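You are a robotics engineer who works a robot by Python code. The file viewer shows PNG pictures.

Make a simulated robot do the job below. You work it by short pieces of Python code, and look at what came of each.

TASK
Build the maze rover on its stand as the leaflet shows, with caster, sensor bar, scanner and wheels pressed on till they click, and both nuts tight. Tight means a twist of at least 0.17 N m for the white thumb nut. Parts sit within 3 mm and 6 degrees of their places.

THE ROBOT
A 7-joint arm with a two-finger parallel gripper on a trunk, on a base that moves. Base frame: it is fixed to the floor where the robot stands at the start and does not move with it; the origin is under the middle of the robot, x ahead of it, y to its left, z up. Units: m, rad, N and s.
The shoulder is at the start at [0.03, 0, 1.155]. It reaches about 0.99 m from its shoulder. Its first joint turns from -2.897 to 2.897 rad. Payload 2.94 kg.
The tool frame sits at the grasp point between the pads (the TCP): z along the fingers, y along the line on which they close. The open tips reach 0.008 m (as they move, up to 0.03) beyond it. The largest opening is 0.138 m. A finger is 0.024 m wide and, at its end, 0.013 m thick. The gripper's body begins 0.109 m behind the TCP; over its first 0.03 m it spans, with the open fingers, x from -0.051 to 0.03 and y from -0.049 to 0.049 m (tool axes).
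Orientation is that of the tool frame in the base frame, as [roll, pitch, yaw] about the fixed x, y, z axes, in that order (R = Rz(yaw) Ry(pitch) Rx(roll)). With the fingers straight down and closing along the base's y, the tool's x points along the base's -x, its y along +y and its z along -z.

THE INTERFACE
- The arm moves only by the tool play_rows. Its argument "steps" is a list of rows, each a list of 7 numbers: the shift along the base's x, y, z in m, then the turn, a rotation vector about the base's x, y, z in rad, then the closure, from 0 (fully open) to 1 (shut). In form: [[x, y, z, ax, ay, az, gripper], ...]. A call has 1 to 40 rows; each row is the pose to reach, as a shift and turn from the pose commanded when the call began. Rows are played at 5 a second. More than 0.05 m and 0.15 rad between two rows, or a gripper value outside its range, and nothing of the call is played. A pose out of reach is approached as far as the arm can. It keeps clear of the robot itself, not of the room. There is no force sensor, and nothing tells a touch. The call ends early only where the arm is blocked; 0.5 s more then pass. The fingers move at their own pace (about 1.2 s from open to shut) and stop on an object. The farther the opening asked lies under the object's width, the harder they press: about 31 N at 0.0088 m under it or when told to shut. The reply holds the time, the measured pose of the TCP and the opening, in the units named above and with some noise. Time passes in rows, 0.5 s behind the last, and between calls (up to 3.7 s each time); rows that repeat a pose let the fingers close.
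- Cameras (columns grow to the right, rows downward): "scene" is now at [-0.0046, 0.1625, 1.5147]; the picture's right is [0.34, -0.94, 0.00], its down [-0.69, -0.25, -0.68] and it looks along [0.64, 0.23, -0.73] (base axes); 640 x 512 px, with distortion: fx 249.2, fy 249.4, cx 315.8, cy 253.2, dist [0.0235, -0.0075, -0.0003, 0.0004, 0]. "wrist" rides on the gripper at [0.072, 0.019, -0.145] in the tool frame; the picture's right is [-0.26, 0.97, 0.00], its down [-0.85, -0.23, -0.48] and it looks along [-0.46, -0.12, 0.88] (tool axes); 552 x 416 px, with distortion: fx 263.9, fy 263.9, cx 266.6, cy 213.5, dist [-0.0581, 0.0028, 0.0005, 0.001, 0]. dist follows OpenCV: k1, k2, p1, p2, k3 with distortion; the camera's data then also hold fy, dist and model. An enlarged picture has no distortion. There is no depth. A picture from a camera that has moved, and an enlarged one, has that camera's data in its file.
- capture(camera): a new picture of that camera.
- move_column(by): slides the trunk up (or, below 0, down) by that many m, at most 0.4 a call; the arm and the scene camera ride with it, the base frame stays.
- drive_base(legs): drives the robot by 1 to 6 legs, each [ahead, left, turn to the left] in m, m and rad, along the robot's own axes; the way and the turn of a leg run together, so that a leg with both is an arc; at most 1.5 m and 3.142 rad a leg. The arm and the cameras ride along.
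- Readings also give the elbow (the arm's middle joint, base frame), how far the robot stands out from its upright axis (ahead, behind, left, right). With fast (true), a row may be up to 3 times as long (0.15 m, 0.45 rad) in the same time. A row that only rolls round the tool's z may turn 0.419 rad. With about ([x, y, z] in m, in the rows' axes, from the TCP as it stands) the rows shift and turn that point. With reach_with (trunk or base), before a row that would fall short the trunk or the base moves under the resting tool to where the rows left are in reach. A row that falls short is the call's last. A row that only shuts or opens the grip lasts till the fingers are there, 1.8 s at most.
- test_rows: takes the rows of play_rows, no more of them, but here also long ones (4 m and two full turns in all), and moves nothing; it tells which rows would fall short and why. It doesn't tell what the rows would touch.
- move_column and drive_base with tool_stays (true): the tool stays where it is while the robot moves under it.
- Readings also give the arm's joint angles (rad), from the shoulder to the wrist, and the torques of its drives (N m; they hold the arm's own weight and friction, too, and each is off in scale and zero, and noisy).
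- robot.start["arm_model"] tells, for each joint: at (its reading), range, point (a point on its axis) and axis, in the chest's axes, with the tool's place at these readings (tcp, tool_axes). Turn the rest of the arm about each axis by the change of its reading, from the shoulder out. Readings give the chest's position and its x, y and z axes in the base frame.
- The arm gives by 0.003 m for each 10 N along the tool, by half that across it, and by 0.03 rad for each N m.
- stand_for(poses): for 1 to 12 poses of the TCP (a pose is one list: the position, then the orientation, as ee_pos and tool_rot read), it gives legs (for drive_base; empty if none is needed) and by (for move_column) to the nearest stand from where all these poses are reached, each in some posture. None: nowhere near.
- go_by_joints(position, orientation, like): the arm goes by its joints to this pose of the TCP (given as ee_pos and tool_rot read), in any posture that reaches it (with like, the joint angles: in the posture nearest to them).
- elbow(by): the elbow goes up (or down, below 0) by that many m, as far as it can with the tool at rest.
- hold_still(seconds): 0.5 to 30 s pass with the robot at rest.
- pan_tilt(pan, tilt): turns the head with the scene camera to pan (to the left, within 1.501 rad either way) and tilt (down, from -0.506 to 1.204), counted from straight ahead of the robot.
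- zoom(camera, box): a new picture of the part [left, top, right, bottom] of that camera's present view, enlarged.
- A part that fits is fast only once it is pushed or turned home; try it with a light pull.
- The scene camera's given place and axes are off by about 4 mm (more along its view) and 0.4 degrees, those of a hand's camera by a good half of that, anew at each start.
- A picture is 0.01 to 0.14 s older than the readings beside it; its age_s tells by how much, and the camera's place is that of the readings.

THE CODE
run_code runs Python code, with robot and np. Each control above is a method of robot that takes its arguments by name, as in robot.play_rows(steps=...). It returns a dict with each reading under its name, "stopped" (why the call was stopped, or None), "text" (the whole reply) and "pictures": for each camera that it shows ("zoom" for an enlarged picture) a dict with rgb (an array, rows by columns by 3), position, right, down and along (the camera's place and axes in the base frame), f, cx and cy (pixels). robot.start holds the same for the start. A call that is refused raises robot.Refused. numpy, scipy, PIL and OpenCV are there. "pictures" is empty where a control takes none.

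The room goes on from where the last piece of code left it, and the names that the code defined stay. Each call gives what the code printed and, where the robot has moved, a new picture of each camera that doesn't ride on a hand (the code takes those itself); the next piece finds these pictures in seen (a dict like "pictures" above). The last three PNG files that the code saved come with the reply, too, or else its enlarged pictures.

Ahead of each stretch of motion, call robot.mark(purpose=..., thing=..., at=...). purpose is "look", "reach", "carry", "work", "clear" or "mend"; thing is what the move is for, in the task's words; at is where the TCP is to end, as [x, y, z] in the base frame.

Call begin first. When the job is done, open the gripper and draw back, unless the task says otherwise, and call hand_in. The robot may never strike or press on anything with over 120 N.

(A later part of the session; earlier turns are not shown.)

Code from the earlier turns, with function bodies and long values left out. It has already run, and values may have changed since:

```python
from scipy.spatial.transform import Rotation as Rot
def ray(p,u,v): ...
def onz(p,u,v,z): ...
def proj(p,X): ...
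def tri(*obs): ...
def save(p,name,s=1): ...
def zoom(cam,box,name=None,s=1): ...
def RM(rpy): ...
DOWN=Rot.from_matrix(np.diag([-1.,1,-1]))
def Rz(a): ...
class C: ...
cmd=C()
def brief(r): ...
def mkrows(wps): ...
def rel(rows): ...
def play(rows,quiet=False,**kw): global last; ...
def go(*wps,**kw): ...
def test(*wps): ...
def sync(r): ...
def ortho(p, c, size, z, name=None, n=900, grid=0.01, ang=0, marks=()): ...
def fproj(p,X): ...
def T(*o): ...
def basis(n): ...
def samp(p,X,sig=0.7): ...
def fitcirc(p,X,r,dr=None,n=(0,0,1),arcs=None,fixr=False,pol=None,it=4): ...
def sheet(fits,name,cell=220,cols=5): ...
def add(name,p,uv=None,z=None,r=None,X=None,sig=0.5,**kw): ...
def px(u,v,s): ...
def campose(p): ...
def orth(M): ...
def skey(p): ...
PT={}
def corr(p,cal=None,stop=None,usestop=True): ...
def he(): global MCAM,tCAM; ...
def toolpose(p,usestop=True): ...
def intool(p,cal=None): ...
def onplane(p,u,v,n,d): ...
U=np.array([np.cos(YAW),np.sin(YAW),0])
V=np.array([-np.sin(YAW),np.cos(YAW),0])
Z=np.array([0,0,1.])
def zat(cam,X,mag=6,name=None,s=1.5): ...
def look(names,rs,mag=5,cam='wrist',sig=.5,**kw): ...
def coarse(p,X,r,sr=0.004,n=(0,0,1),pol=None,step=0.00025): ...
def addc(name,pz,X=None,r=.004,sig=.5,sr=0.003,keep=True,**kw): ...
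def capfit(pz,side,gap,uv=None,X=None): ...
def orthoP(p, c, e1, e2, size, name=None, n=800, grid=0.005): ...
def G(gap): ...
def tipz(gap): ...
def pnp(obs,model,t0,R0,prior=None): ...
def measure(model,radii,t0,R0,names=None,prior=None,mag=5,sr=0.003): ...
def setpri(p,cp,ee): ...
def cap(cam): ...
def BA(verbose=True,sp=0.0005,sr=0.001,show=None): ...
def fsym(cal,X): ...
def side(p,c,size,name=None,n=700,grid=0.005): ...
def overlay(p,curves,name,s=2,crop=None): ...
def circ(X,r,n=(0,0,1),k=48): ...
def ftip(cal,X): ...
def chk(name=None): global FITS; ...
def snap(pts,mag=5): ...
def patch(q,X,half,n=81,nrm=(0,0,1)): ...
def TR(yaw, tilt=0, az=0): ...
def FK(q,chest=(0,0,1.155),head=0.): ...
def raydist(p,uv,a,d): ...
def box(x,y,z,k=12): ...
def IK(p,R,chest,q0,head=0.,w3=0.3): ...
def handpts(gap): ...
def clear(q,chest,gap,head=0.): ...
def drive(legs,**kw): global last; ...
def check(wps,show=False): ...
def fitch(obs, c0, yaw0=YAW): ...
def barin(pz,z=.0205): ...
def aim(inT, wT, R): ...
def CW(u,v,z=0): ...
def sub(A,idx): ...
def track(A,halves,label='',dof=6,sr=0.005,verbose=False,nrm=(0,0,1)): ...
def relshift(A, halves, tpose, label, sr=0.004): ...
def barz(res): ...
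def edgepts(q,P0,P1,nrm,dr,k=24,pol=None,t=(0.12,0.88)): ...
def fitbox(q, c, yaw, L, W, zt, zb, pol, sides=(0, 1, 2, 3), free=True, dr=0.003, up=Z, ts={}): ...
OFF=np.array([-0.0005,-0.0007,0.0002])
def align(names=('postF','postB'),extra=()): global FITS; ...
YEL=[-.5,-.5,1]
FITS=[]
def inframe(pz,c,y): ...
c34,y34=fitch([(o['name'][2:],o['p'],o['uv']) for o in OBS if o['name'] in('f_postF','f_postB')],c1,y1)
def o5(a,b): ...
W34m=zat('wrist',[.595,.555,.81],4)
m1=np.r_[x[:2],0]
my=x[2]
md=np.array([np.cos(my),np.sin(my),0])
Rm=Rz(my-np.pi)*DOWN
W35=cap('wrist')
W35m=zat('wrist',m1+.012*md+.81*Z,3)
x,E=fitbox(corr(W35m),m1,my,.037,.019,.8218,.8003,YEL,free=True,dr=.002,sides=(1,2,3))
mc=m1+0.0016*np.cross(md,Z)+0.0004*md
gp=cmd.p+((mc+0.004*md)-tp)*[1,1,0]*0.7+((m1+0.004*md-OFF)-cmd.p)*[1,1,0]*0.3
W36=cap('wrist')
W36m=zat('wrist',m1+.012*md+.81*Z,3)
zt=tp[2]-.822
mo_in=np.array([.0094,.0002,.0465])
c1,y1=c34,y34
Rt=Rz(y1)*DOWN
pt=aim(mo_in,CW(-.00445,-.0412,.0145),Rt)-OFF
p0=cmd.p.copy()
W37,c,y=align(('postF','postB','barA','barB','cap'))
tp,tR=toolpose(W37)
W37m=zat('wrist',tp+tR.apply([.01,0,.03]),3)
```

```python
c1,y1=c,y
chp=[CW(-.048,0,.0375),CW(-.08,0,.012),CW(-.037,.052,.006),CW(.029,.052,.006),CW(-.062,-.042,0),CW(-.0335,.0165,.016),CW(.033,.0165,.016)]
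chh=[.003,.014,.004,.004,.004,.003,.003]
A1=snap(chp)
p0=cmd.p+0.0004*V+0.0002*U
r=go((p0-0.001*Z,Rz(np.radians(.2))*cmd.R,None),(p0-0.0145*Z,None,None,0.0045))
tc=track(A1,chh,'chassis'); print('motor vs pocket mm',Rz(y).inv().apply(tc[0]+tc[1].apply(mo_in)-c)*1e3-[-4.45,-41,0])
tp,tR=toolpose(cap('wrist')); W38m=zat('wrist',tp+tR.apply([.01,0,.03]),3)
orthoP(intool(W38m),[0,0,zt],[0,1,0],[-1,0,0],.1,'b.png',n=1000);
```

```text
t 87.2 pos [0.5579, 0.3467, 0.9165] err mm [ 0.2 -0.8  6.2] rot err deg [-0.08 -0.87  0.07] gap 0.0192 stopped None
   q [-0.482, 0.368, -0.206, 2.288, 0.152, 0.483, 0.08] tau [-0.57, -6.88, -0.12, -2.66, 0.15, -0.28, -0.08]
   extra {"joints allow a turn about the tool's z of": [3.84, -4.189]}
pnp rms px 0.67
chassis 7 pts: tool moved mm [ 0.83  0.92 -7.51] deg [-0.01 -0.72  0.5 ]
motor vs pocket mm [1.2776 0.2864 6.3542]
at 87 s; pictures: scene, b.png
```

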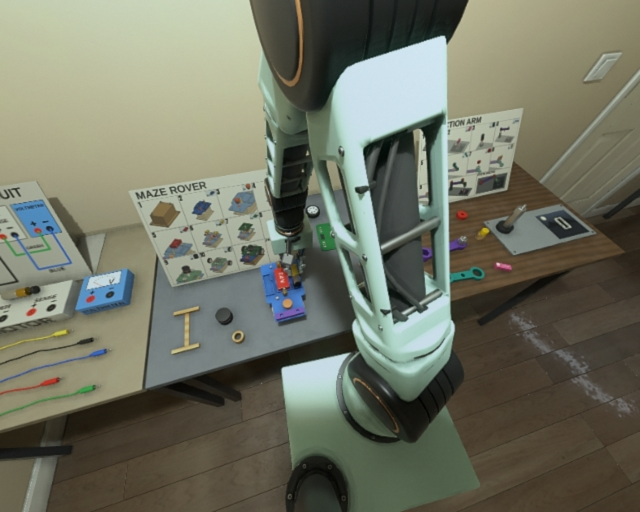

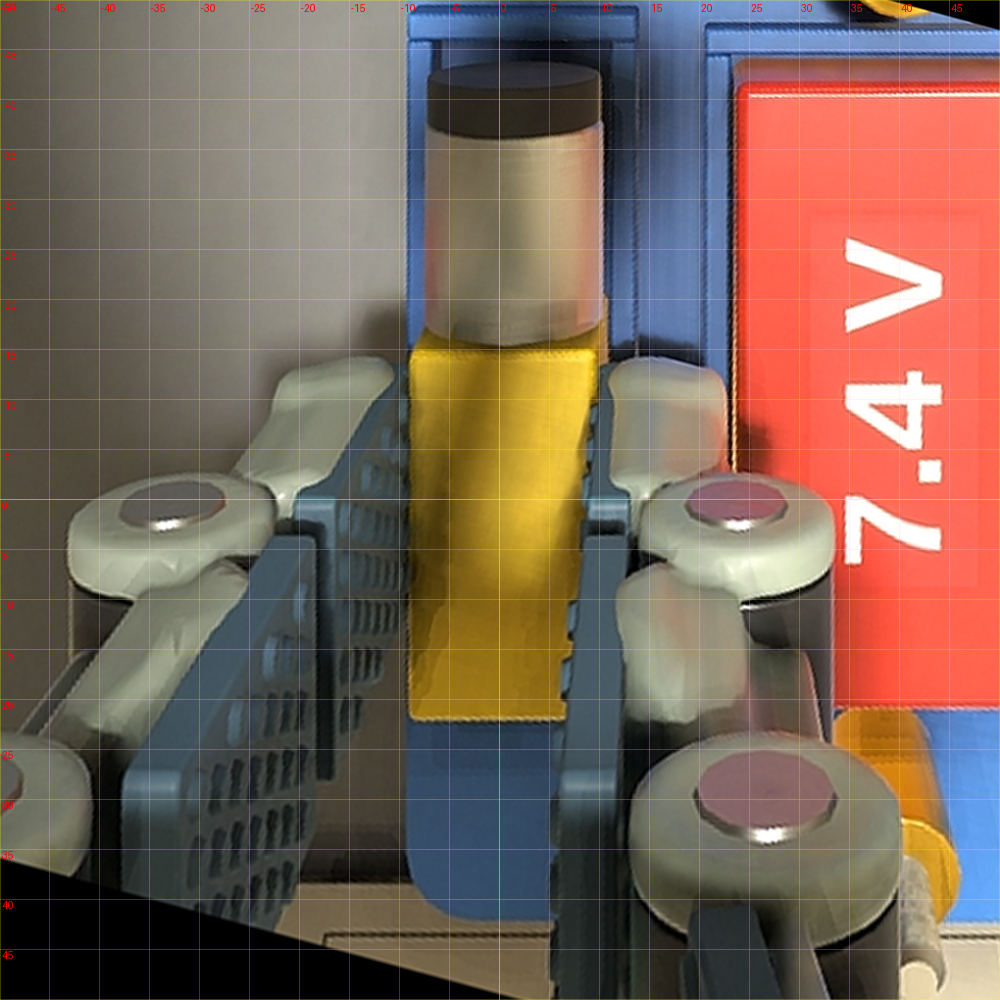

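```python
robot.mark(purpose='mend',thing='right motor',at=list(p0-0.0145*Z))
p1=p0-0.0008*U
r=go((p0-0.0062*Z,None,None,0.005),(p1-0.0062*Z,None,None))
tc=track(A1,chh,'chassis'); print('motor vs pocket mm',Rz(y).inv().apply(tc[0]+tc[1].apply(mo_in)-c)*1e3-[-4.45,-41,0])
tp,tR=toolpose(cap('wrist')); W38m=zat('wrist',tp+tR.apply([.01,0,.03]),3)
orthoP(intool(W38m),[0,0,zt],[0,1,0],[-1,0,0],.1,'b.png',n=1000);
```

```text
t 88.2 pos [0.5555, 0.3465, 0.9202] err mm [-1.4 -1.   1.6] rot err deg [ 0.11 -0.22  0.13] gap 0.0192 stopped None
   q [-0.483, 0.361, -0.208, 2.281, 0.148, 0.506, 0.084] tau [-0.15, -13.0, -0.84, -5.01, 0.01, 0.04, -0.05]
   extra {"joints allow a turn about the tool's z of": [3.84, -4.189]}
pnp rms px 0.15
chassis 7 pts: tool moved mm [ 0.    0.81 -4.99] deg [-0.02 -0.    0.48]
motor vs pocket mm [-0.1421  0.2703  8.9946]
at 88 s; pictures: scene, b.png
```

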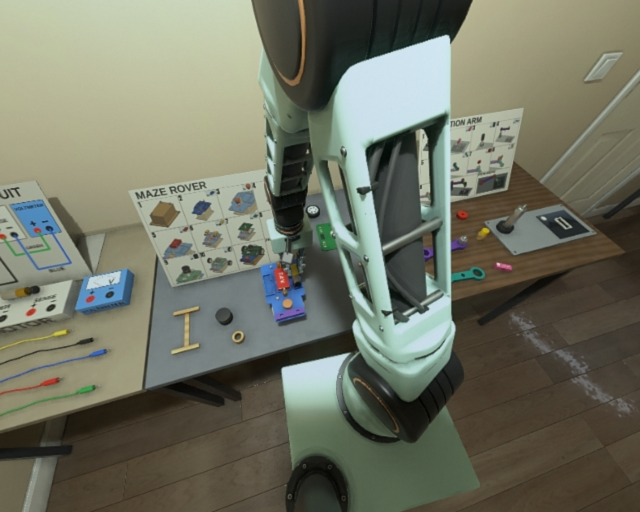

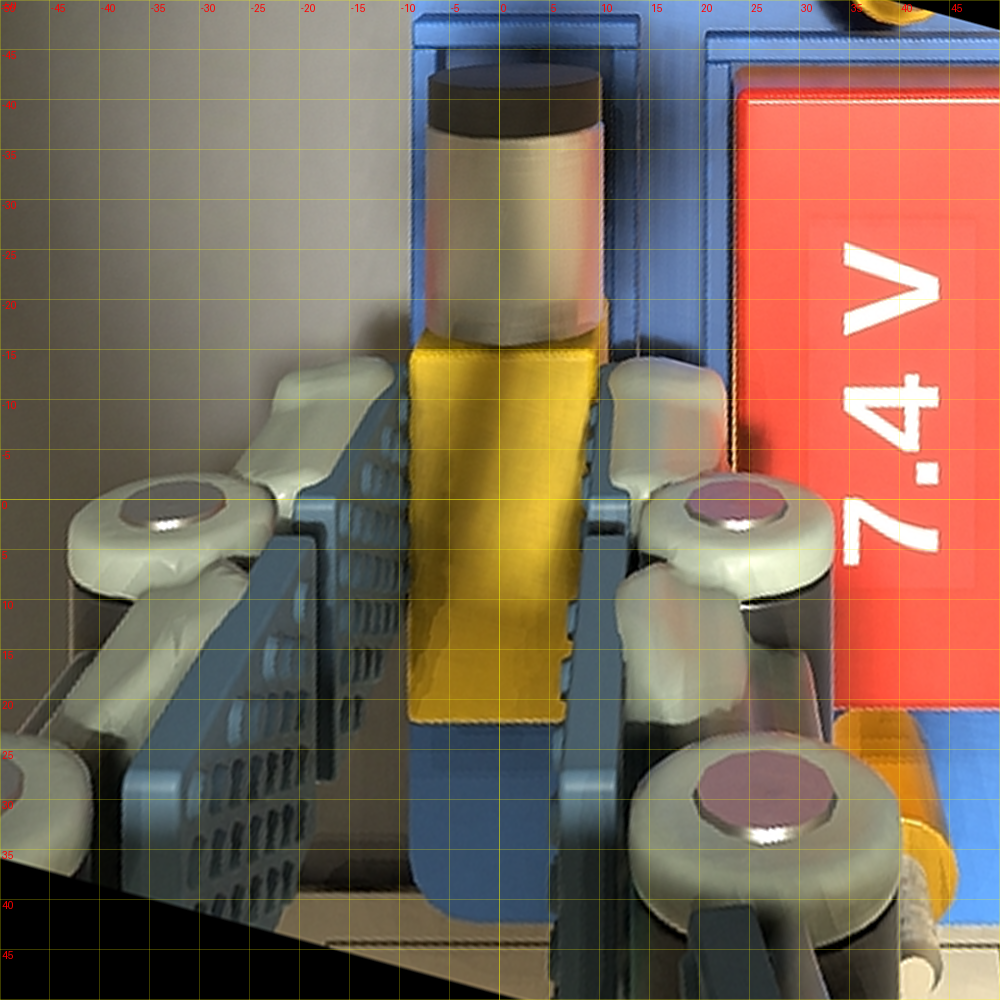

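```python
mo_in=np.array([.0091,.0002,.0465])
robot.mark(purpose='carry',thing='right motor',at=list(p0-0.0145*Z))
p1=p1-0.0006*U-0.0001*V
r=go((p1-0.0115*Z,None,None,0.003))
tc=track(A1,chh,'chassis'); print('motor vs pocket mm',Rz(y).inv().apply(tc[0]+tc[1].apply(mo_in)-c)*1e3-[-4.45,-41,0])
tp,tR=toolpose(cap('wrist')); W38m=zat('wrist',tp+tR.apply([.01,0,.03]),3,'b.png')
```

```text
t 88.9 pos [0.5562, 0.3459, 0.9132] err mm [-0.2 -1.4 -0.1] rot err deg [ 0.11 -0.22  0.13] gap 0.0192 stopped None
   q [-0.476, 0.375, -0.201, 2.286, 0.154, 0.489, 0.077] tau [-0.46, -13.21, -0.7, -4.4, 0.07, -0.05, 0.01]
   extra {"joints allow a turn about the tool's z of": [3.84, -4.189]}
pnp rms px 0.3
chassis 7 pts: tool moved mm [ -0.76   0.2  -10.92] deg [-0.06  0.06  0.54]
motor vs pocket mm [-0.6987 -0.3253  3.0724]
at 89 s; pictures: scene, b.png
```

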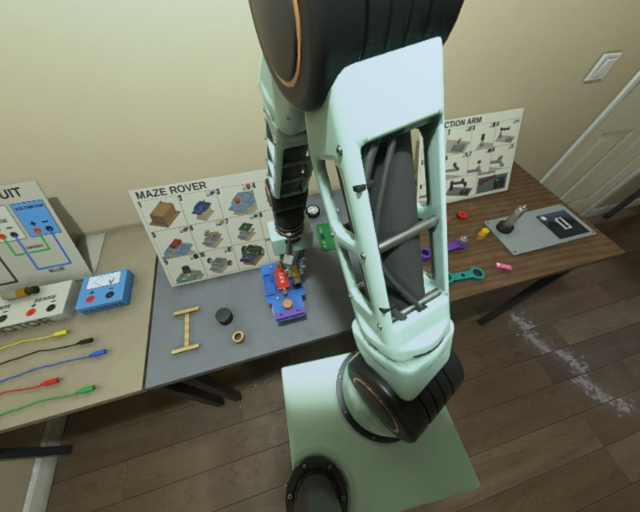

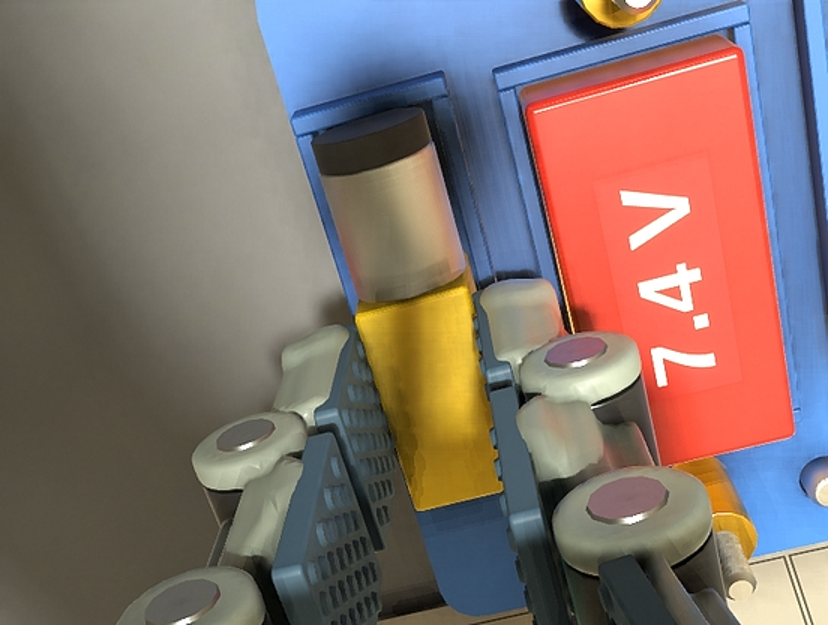

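```python
p1=p1+0.0005*U+0.0002*V
r=go((p1-0.0118*Z,None,None),(p1-0.0150*Z,None,None,0.002))
tc=track(A1,chh,'chassis'); print('motor vs pocket mm',Rz(y).inv().apply(tc[0]+tc[1].apply(mo_in)-c)*1e3-[-4.45,-41,0])
tp,tR=toolpose(cap('wrist')); W38m=zat('wrist',tp+tR.apply([.01,0,.03]),3)
orthoP(intool(W38m),[0,0,zt],[0,1,0],[-1,0,0],.1,'b.png',n=1000);
```

```text
t 89.7 pos [0.5555, 0.3465, 0.9106] err mm [-1.3 -1.1  0.8] rot err deg [ 0.11 -0.22  0.13] gap 0.0192 stopped None
   q [-0.475, 0.382, -0.199, 2.288, 0.157, 0.48, 0.075] tau [0.08, -11.31, -0.72, -4.31, 0.06, 0.09, -0.07]
   extra {"joints allow a turn about the tool's z of": [3.84, -4.189]}
pnp rms px 0.38
chassis 7 pts: tool moved mm [ -0.93   0.43 -13.36] deg [-0.08  0.01  0.56]
motor vs pocket mm [-0.8139 -0.1051  0.6267]
at 90 s; pictures: scene, b.png
```

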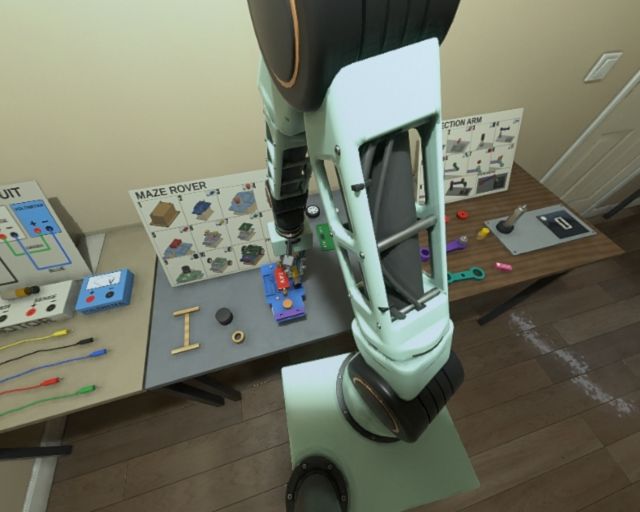

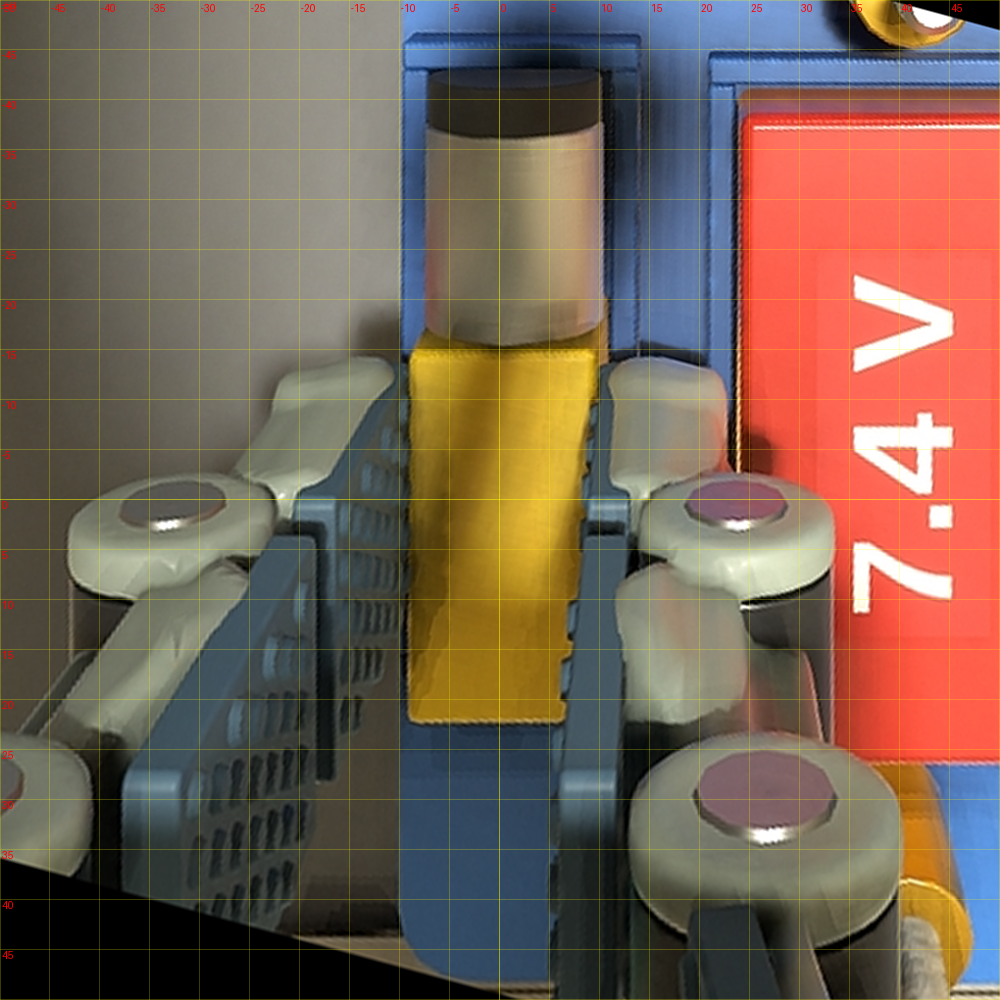

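```python
robot.mark(purpose='clear',thing='right motor',at=list(cmd.p+0.04*Z))
p0=cmd.p.copy()
r=go((None,None,G(0.025)),(p0+0.016*Z,None,G(0.028),0.016),(p0+0.035*Z-0.045*V+0.02*U,TR(2),G(0.04),0.03))
W39=cap('wrist'); save(W39,'w.png',2)
W39r=zat('wrist',CW(-.004,-.041,.012),3,'a.png',2)
W39m=zat('wrist',[.70,.073,.81],5)
x,E=fitbox(corr(W39m),[.6955,.0717],np.radians(13),.037,.019,.8218,.8003,YEL,sides=(1,2,3),free=True,dr=.003); overlay(W39m,E,'b.png',s=1.5)
m2=np.r_[x[:2],0]; my=x[2]; md=np.array([np.cos(my),np.sin(my),0])
```

```text
t 91.2 pos [0.5786, 0.3019, 0.9459] err mm [-1.5 -2.3  1.1] rot err deg [ 0.31 -0.37  0.14] gap 0.0396 stopped None
   q [-0.363, 0.318, -0.223, 2.236, 0.131, 0.593, -0.068] tau [-0.9, -12.4, -0.91, -5.24, -0.1, -0.06, 0.04]
   extra {"joints allow a turn about the tool's z of": [4.014, -4.014]}
box c [0.6977 0.0692] yaw 14.63 L,W [37.   18.12] res 0.041
at 91 s; pictures: scene, w.png, a.png, b.png
```

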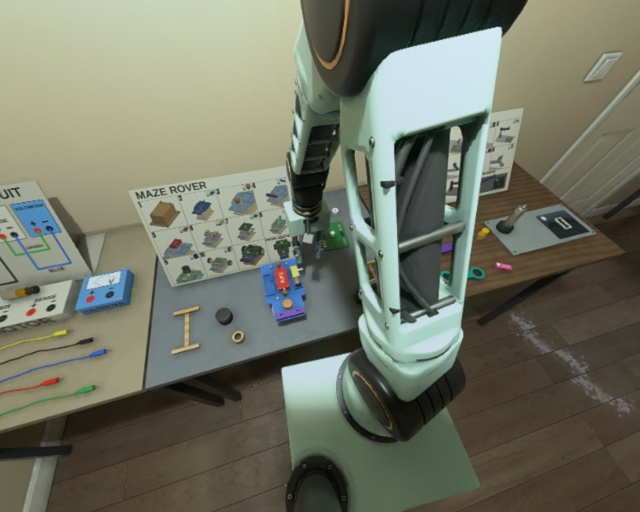

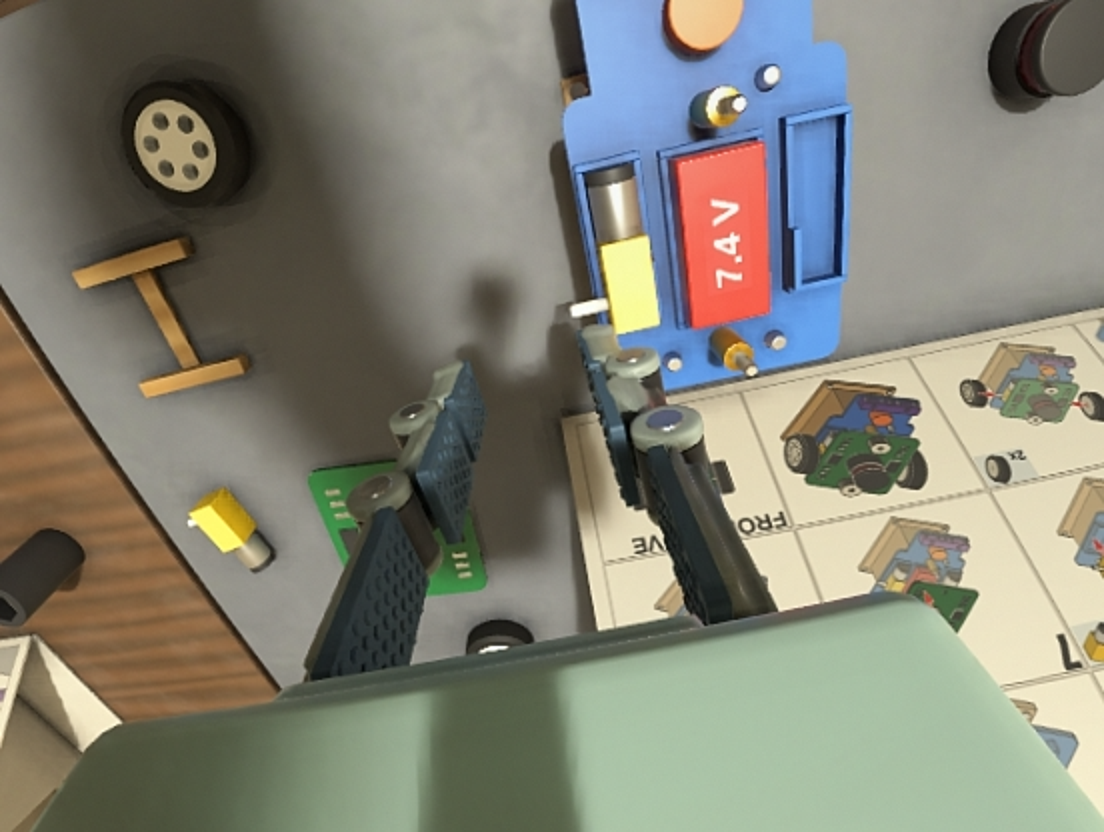

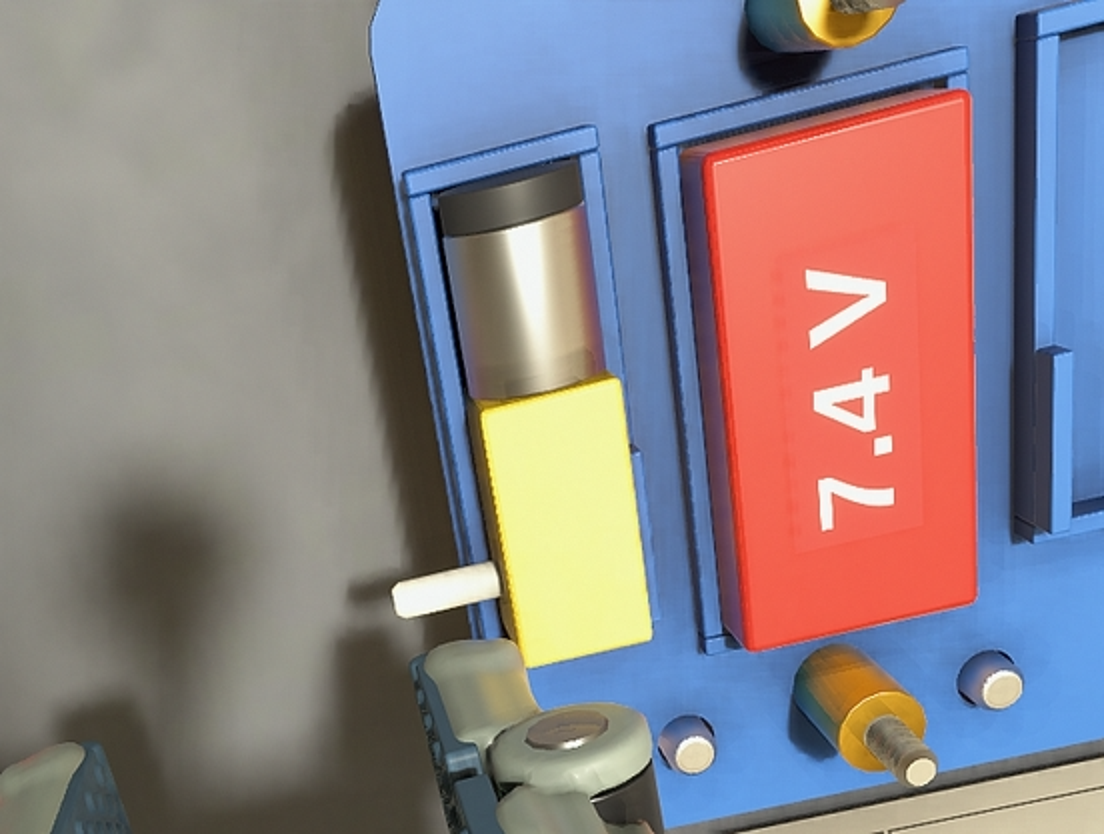

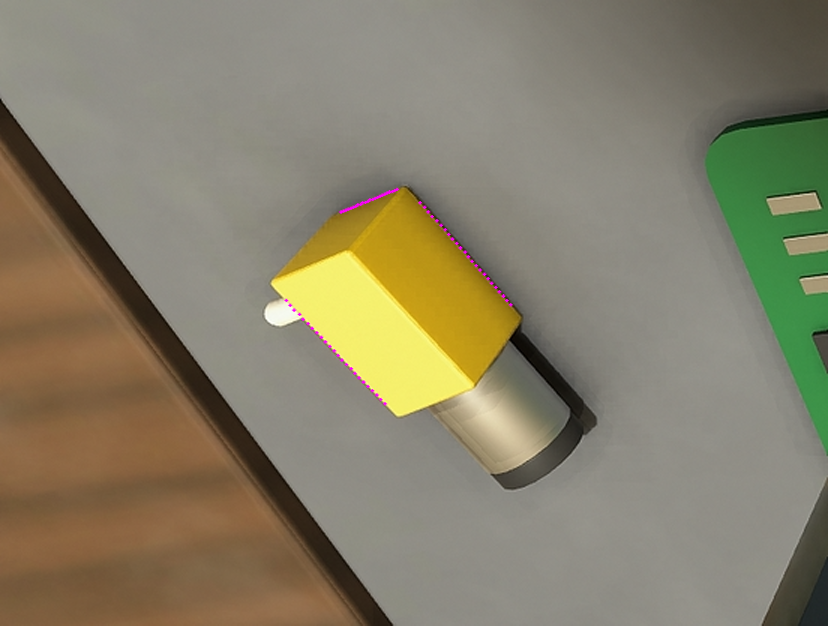

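```python
W39_,c39,y39=align(('postF','postB')); c1,y1=c39,y39
q39=inframe(W39r,c39,y39)
x,E=fitbox(q39,[.008,-.041],0,.037,.019,.0218,.0218,YEL,sides=(0,1,2,3),free=True,dr=.0012)
print('shaft tip',onz(q39,*px(395,601,2),.011)*1e3,'root',onz(q39,*px(497,578,2),.011)*1e3)
Rm=Rz(my)*DOWN
gp=m2+0.004*md+(0.8172+tipz(.019)-.0003)*Z-OFF*[1,1,0]
robot.mark(purpose='reach',thing='left motor',at=list(gp))
r=go((gp+0.06*Z+0.04*V-0.02*U,TR(9),G(.04)),(gp+0.022*Z,Rm,G(.036),.03))
W40=cap('wrist'); save(W40,'w.png',2); W40m=zat('wrist',m2+.012*md+.81*Z,3)
x,E=fitbox(corr(W40m),m2,my,.037,.0188,.8218,.8218,YEL,free=True,dr=.002,sides=(0,2,3),ts={2:(.05,.5),3:(.05,.4)}); overlay(W40m,E,'a.png')
tp,tR=toolpose(W40); print(tR.inv().apply(np.r_[x[:2],.822]-tp)*1e3)
```

```text
res [ 0.   0.  -0.  -0.1]
box c [ 0.0079 -0.041 ] yaw 0.49 L,W [37.19 19.04] res 0.029
shaft tip [ 15.824  -66.1734  11.    ] root [ 15.8347 -50.8684  11.    ]
t 93.1 pos [0.7018, 0.0699, 0.8682] err mm [-0.3 -1.   0.1] rot err deg [-0.05  0.05 -0.16] gap 0.0356 stopped None
   q [0.199, 0.768, -0.192, 1.714, 0.211, 0.681, -0.757] tau [-1.05, -19.58, -1.49, -5.42, -0.04, -0.04, 0.01]
   extra {"joints allow a turn about the tool's z of": [4.363, -3.142]}
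box c [0.6964 0.0701] yaw 14.44 L,W [37.   18.88] res 0.034
[ 4.9849  1.4374 46.3463]
at 93 s; pictures: scene, w.png, a.png
```

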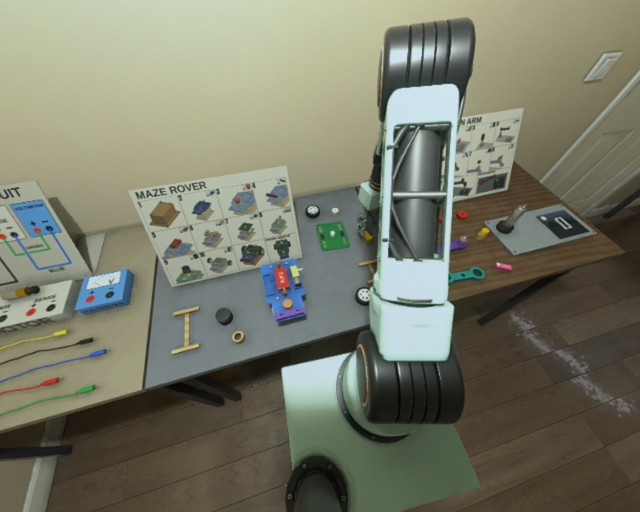

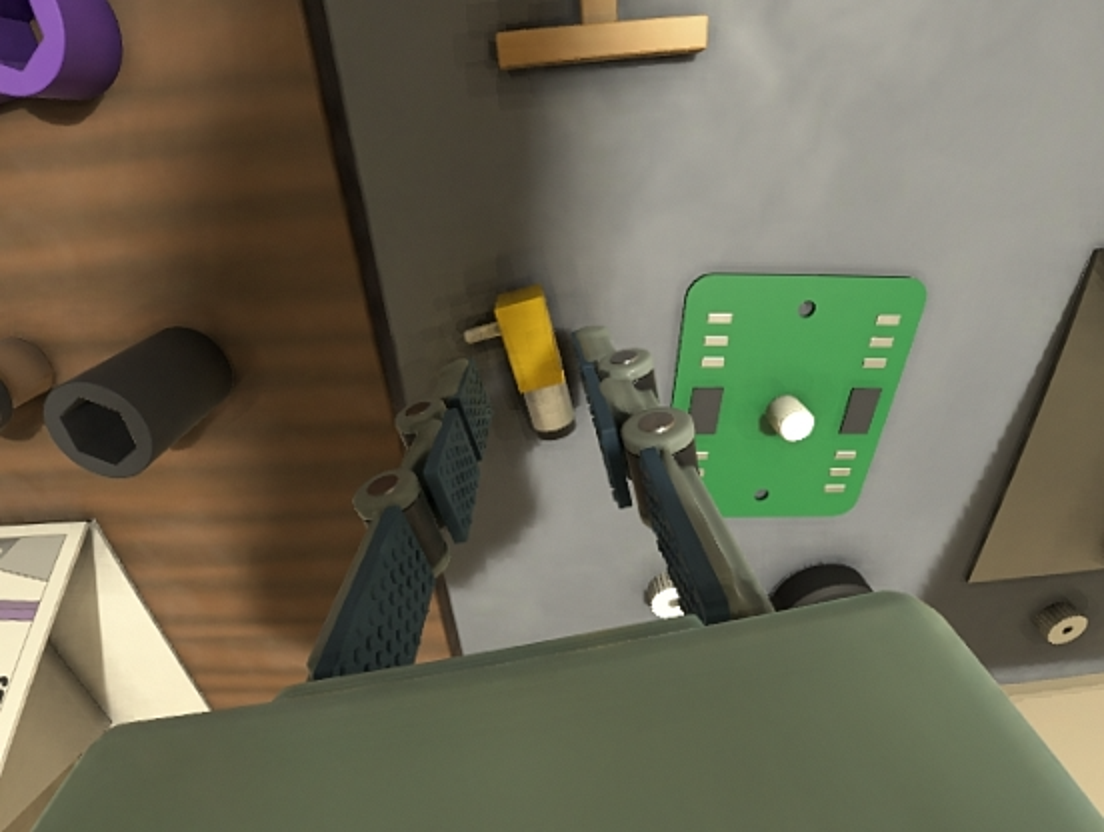

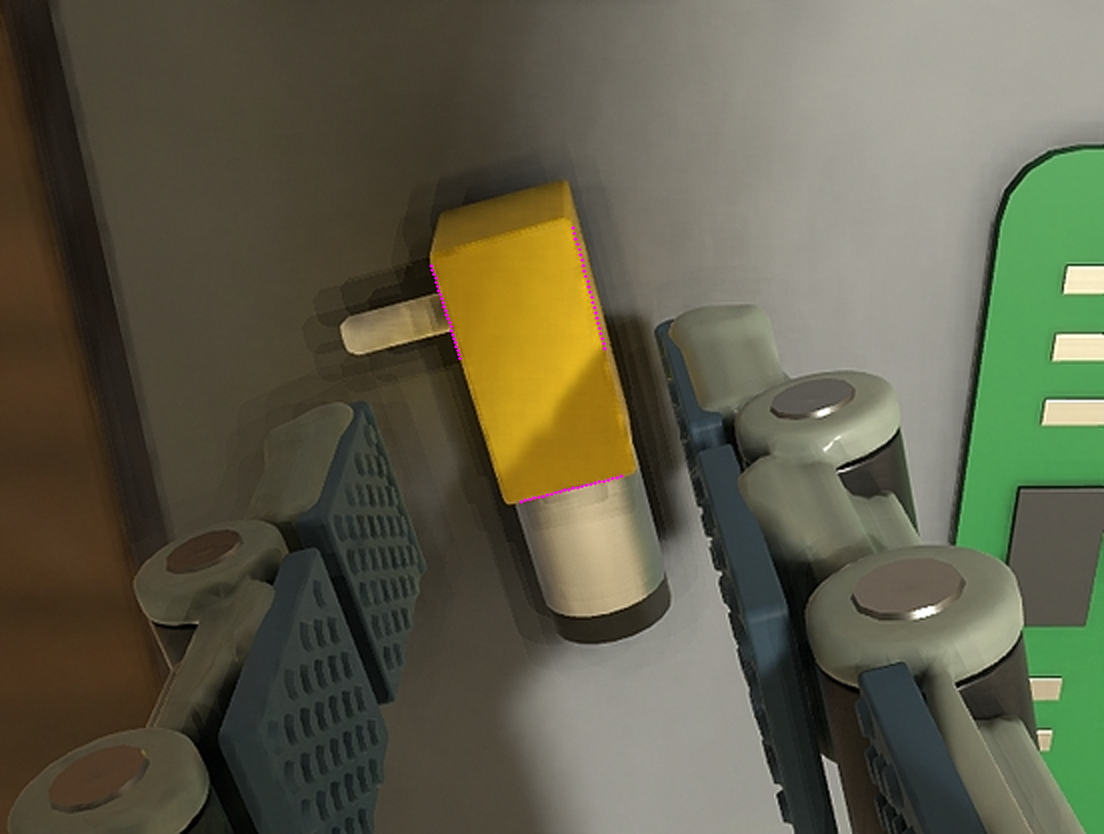

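```python
FITS=[]
look(['bF','bB','nut2'],[.0036,.0036,.0032],sr=.003)
W40p=zat('wrist',(PT['bF']+PT['bB'])/2+0.01*Z,6)
gp=cmd.p+tR.apply([0.0010,0.0012,0])*[1,1,0]; gp[2]=0.8172+tipz(.019)-0.0001
r=go((gp,None,G(.033),.012),(None,None,G(.008)),(None,None,None))
W41=cap('wrist'); tp,tR=toolpose(W41); W41m=zat('wrist',m2+.012*md+.81*Z,3)
zt=tp[2]-.822; print('top in tool z',zt)
orthoP(intool(W41m),[0,0,zt],[0,1,0],[-1,0,0],.1,'b.png',n=1000)
x,E=fitbox(corr(W41m),tp-.004*md,my,.037,.0188,.8218,.8003,YEL,free=True,dr=.0012,sides=(0,1,3),ts={3:(.02,.2),0:(.4,.8)})
mo_in=tR.inv().apply(np.r_[x[:2],.800]-tp); print('gearbox bottom centre in tool',mo_in*1e3)
```

```text
t 94.7 pos [0.6993, 0.0706, 0.846] err mm [-1.5 -1.2 -0.3] rot err deg [-0.08  0.16 -0.16] gap 0.0191 stopped None
   q [0.206, 0.808, -0.18, 1.717, 0.218, 0.635, -0.761] tau [-0.58, -19.6, -1.43, -5.72, -0.02, 0.04, -0.02]
   extra {"joints allow a turn about the tool's z of": [4.363, -3.142]}
top in tool z 0.02436703393652373
box c [0.6966 0.0703] yaw 14.91 L,W [36.43 18.8 ] res 0.042
gearbox bottom centre in tool [ 3.3759  0.3672 46.373 ]
at 95 s; pictures: scene, b.png
```

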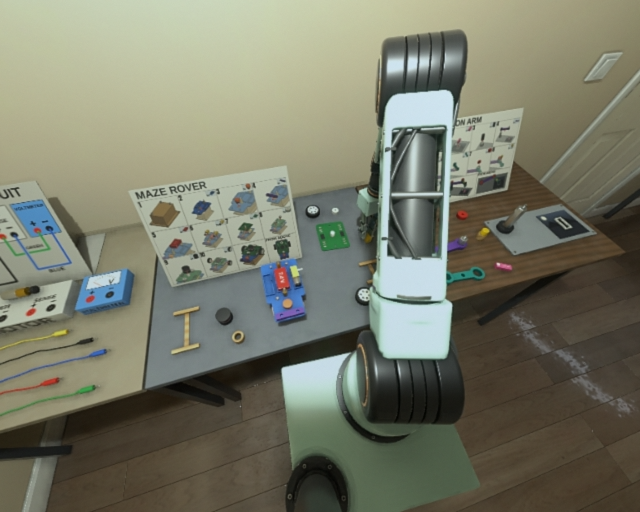

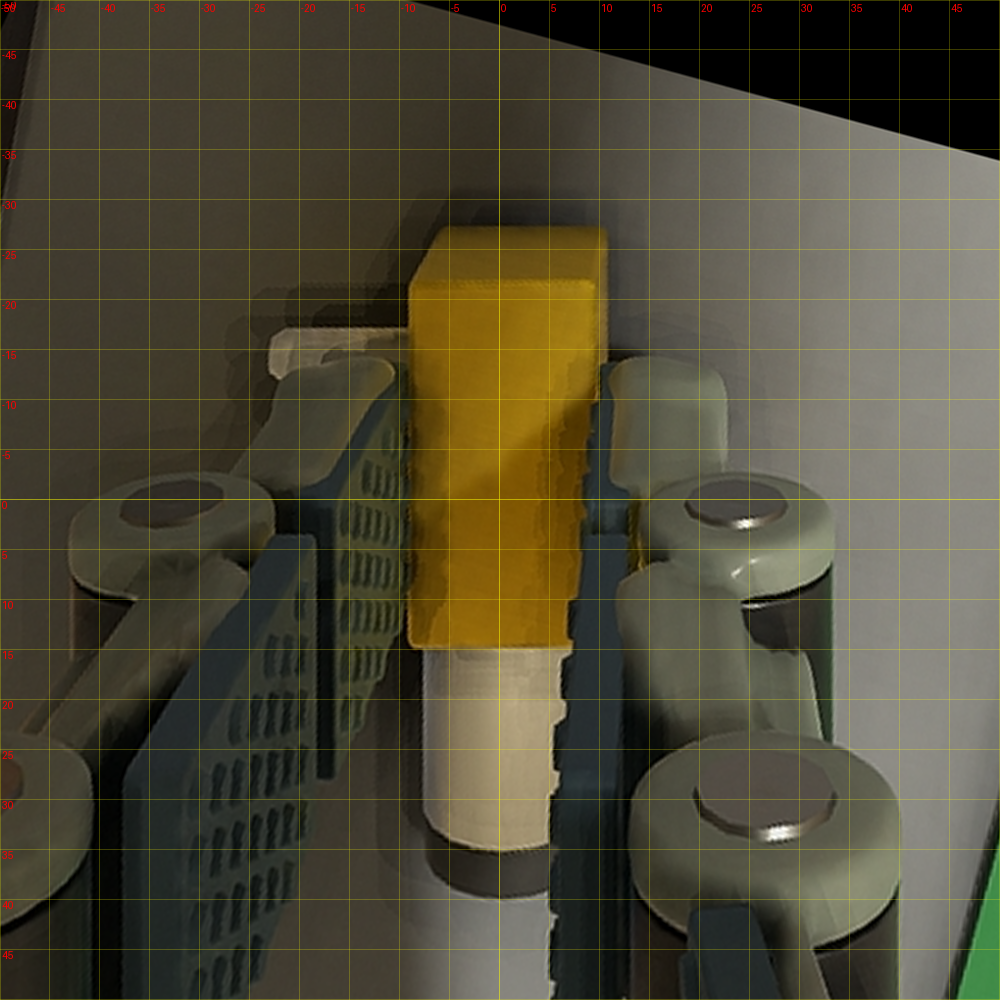

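```python
mo_in=np.array([.00345,.0003,.0464])
Rt=Rz(y1+np.pi)*DOWN
pt=aim(mo_in,CW(.0080,.0413,.0148),Rt)-OFF
p0=cmd.p.copy()
wp=[(p0+0.025*Z,None,None,0.025),([.675,.13,.93],TR(50),None),([.62,.27,.965],TR(115),None),(pt+0.04*Z-0.03*V+0.005*U,TR(168),None),(pt+0.022*Z,Rt,None,0.025),(pt,None,None,0.012)]
test(*wp)
```

```text
every row is in reach
at 95 s; pictures: scene
```

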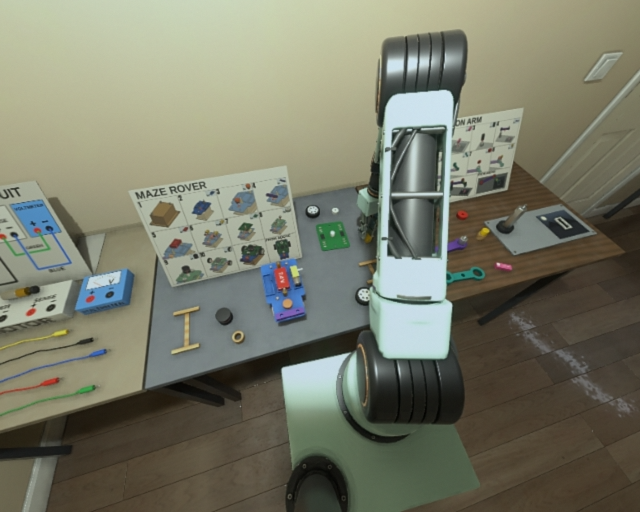

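```python
robot.mark(purpose='carry',thing='left motor',at=list(pt-0.0148*Z))
r=go(*wp)
W42,c,y=align(('postF','postB','barA','cap')); tp,tR=toolpose(W42); save(W42,'w.png',2)
print('motor vs pocket mm',Rz(y).inv().apply(tp+tR.apply(mo_in)-c)*1e3-[8.0,41,0],'deg',np.degrees((tR*(Rz(y+np.pi)*DOWN).inv()).as_rotvec()))
sheet(FITS,'a.png',cols=5,cell=200); W42m=zat('wrist',tp+tR.apply([.0,0,.03]),3)
orthoP(intool(W42m),[0,0,zt],[0,1,0],[-1,0,0],.1,'b.png',n=1000);
```

```text
t 100.4 pos [0.5502, 0.4281, 0.9238] err mm [-1.2 -1.7 -1.2] rot err deg [ 0.43  0.15 -0.01] gap 0.0191 stopped None
   q [-0.044, 0.445, 0.527, 2.19, -0.382, 0.595, -2.368] tau [-0.75, -13.35, 1.74, -5.15, -0.02, -0.13, 0.04]
   extra {"joints allow a turn about the tool's z of": [6.283, -1.222]}
res [ 0.4  0.2 -0.4 -4.   0.4  1.6 -0.2  2.8]
motor vs pocket mm [-1.1319  1.353  14.2782] deg [0.3171 0.158  0.2104]
at 100 s; pictures: scene, w.png, a.png, b.png
```

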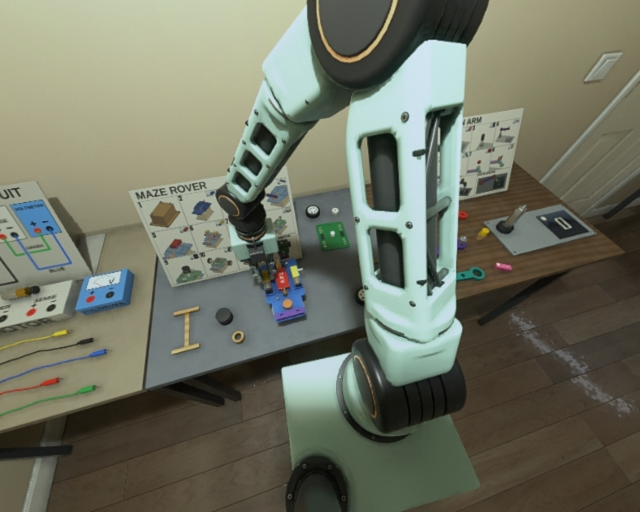

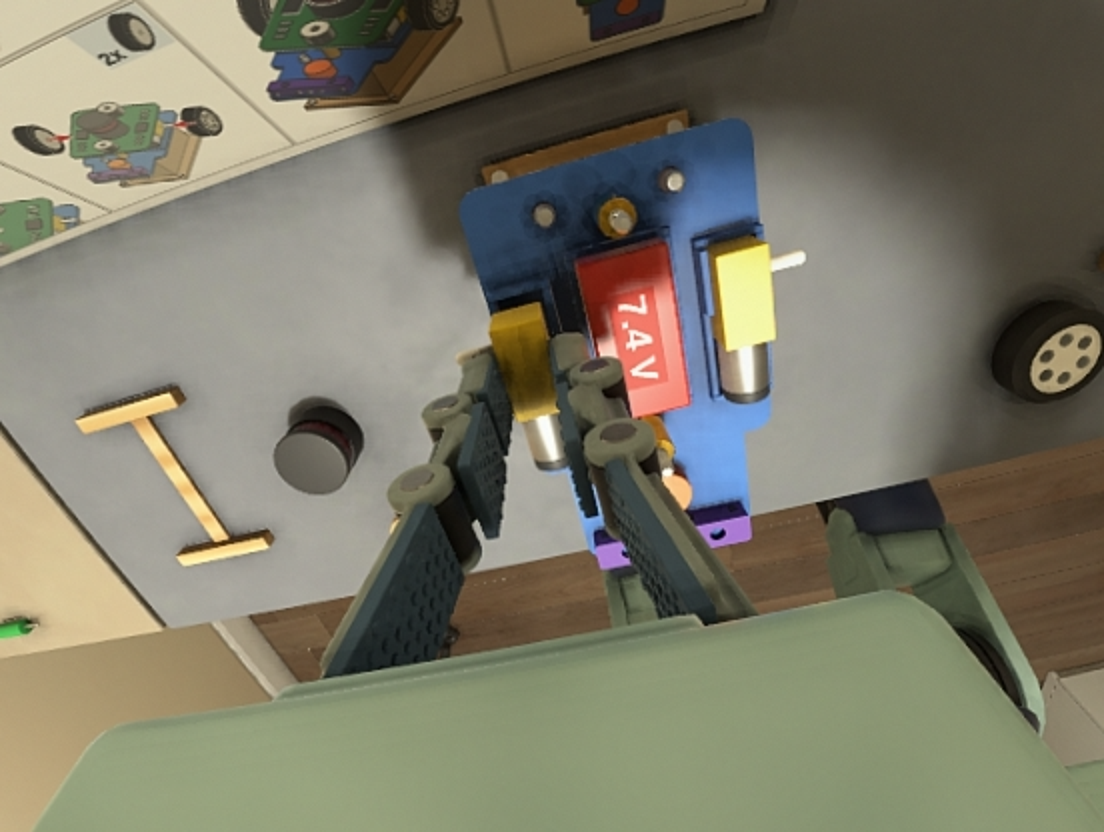

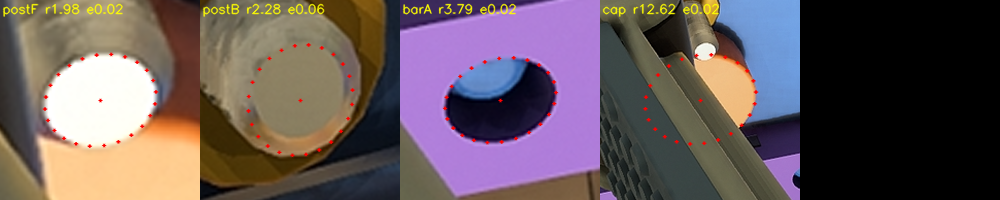

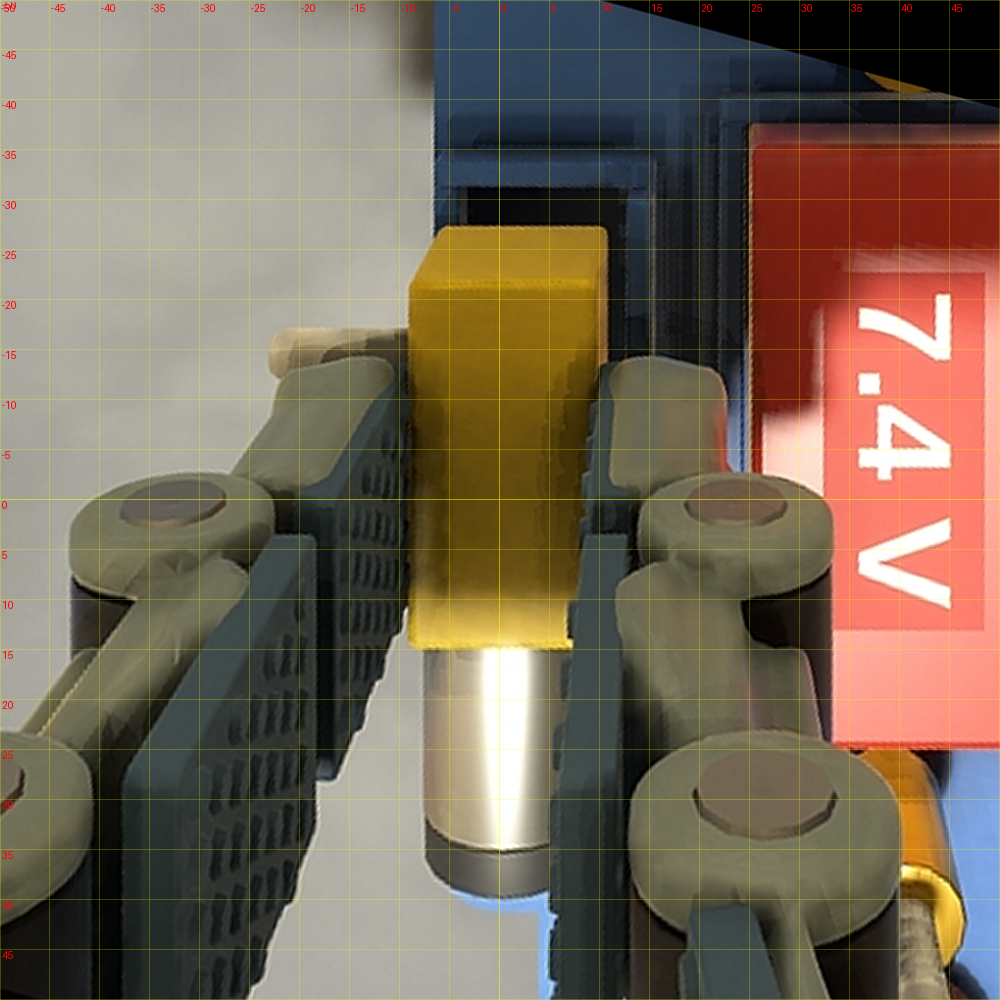

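```python
FITS=[]
look(['pBL','pBR'],[.003,.003],sr=.003,sig=1); look(['wh1'],[.0196],mag=4); sheet(FITS,'a.png',cols=5,cell=200)
c1,y1=c,y
chp=[CW(-.048,0,.0375),CW(.048,0,.0375),CW(-.1092,-.022,.012),CW(.0265,-.0505,.022),CW(-.0105,-.0505,.022),CW(.064,.051,0),CW(.064,-.051,0),CW(.033,-.0165,.016)]
chh=[.003,.006,.005,.003,.003,.006,.006,.003]
A1=snap(chp)
p0=cmd.p+0.0012*U-0.0011*V
r=go((p0-0.0005*Z,Rot.from_rotvec(np.radians([-.2,-.1,-.2]))*cmd.R,None),(p0-0.0070*Z,None,None,0.0035))
tc=track(A1,chh,'chassis'); print('motor vs pocket mm',Rz(y).inv().apply(tc[0]+tc[1].apply(mo_in)-c)*1e3-[8.0,41,0],np.degrees((tc[1]*(Rz(y+np.pi)*DOWN).inv()).as_rotvec()))
tp,tR=toolpose(cap('wrist')); W43m=zat('wrist',tp+tR.apply([.01,0,.03]),4)
orthoP(intool(W43m),[0.015,0,.0475],[0,1,0],[-1,0,0],.05,'b.png',n=1000,grid=.0025);
```

```text
t 101.2 pos [0.5527, 0.4266, 0.9179] err mm [ 0.  -2.2 -0.1] rot err deg [-0.1  -0.15  0.36] gap 0.0191 stopped None
   q [-0.065, 0.459, 0.504, 2.19, -0.412, 0.583, -2.34] tau [-0.29, -13.56, 1.62, -4.61, -0.09, -0.09, -0.01]
   extra {"joints allow a turn about the tool's z of": [6.283, -1.222]}
pnp rms px 0.37
chassis 7 pts: tool moved mm [ 1.53 -1.31 -6.08] deg [-0.55 -0.44  0.15]
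motor vs pocket mm [ 0.6334 -0.5183  8.228 ] [-0.2305 -0.2836  0.3642]
at 101 s; pictures: scene, a.png, b.png
```

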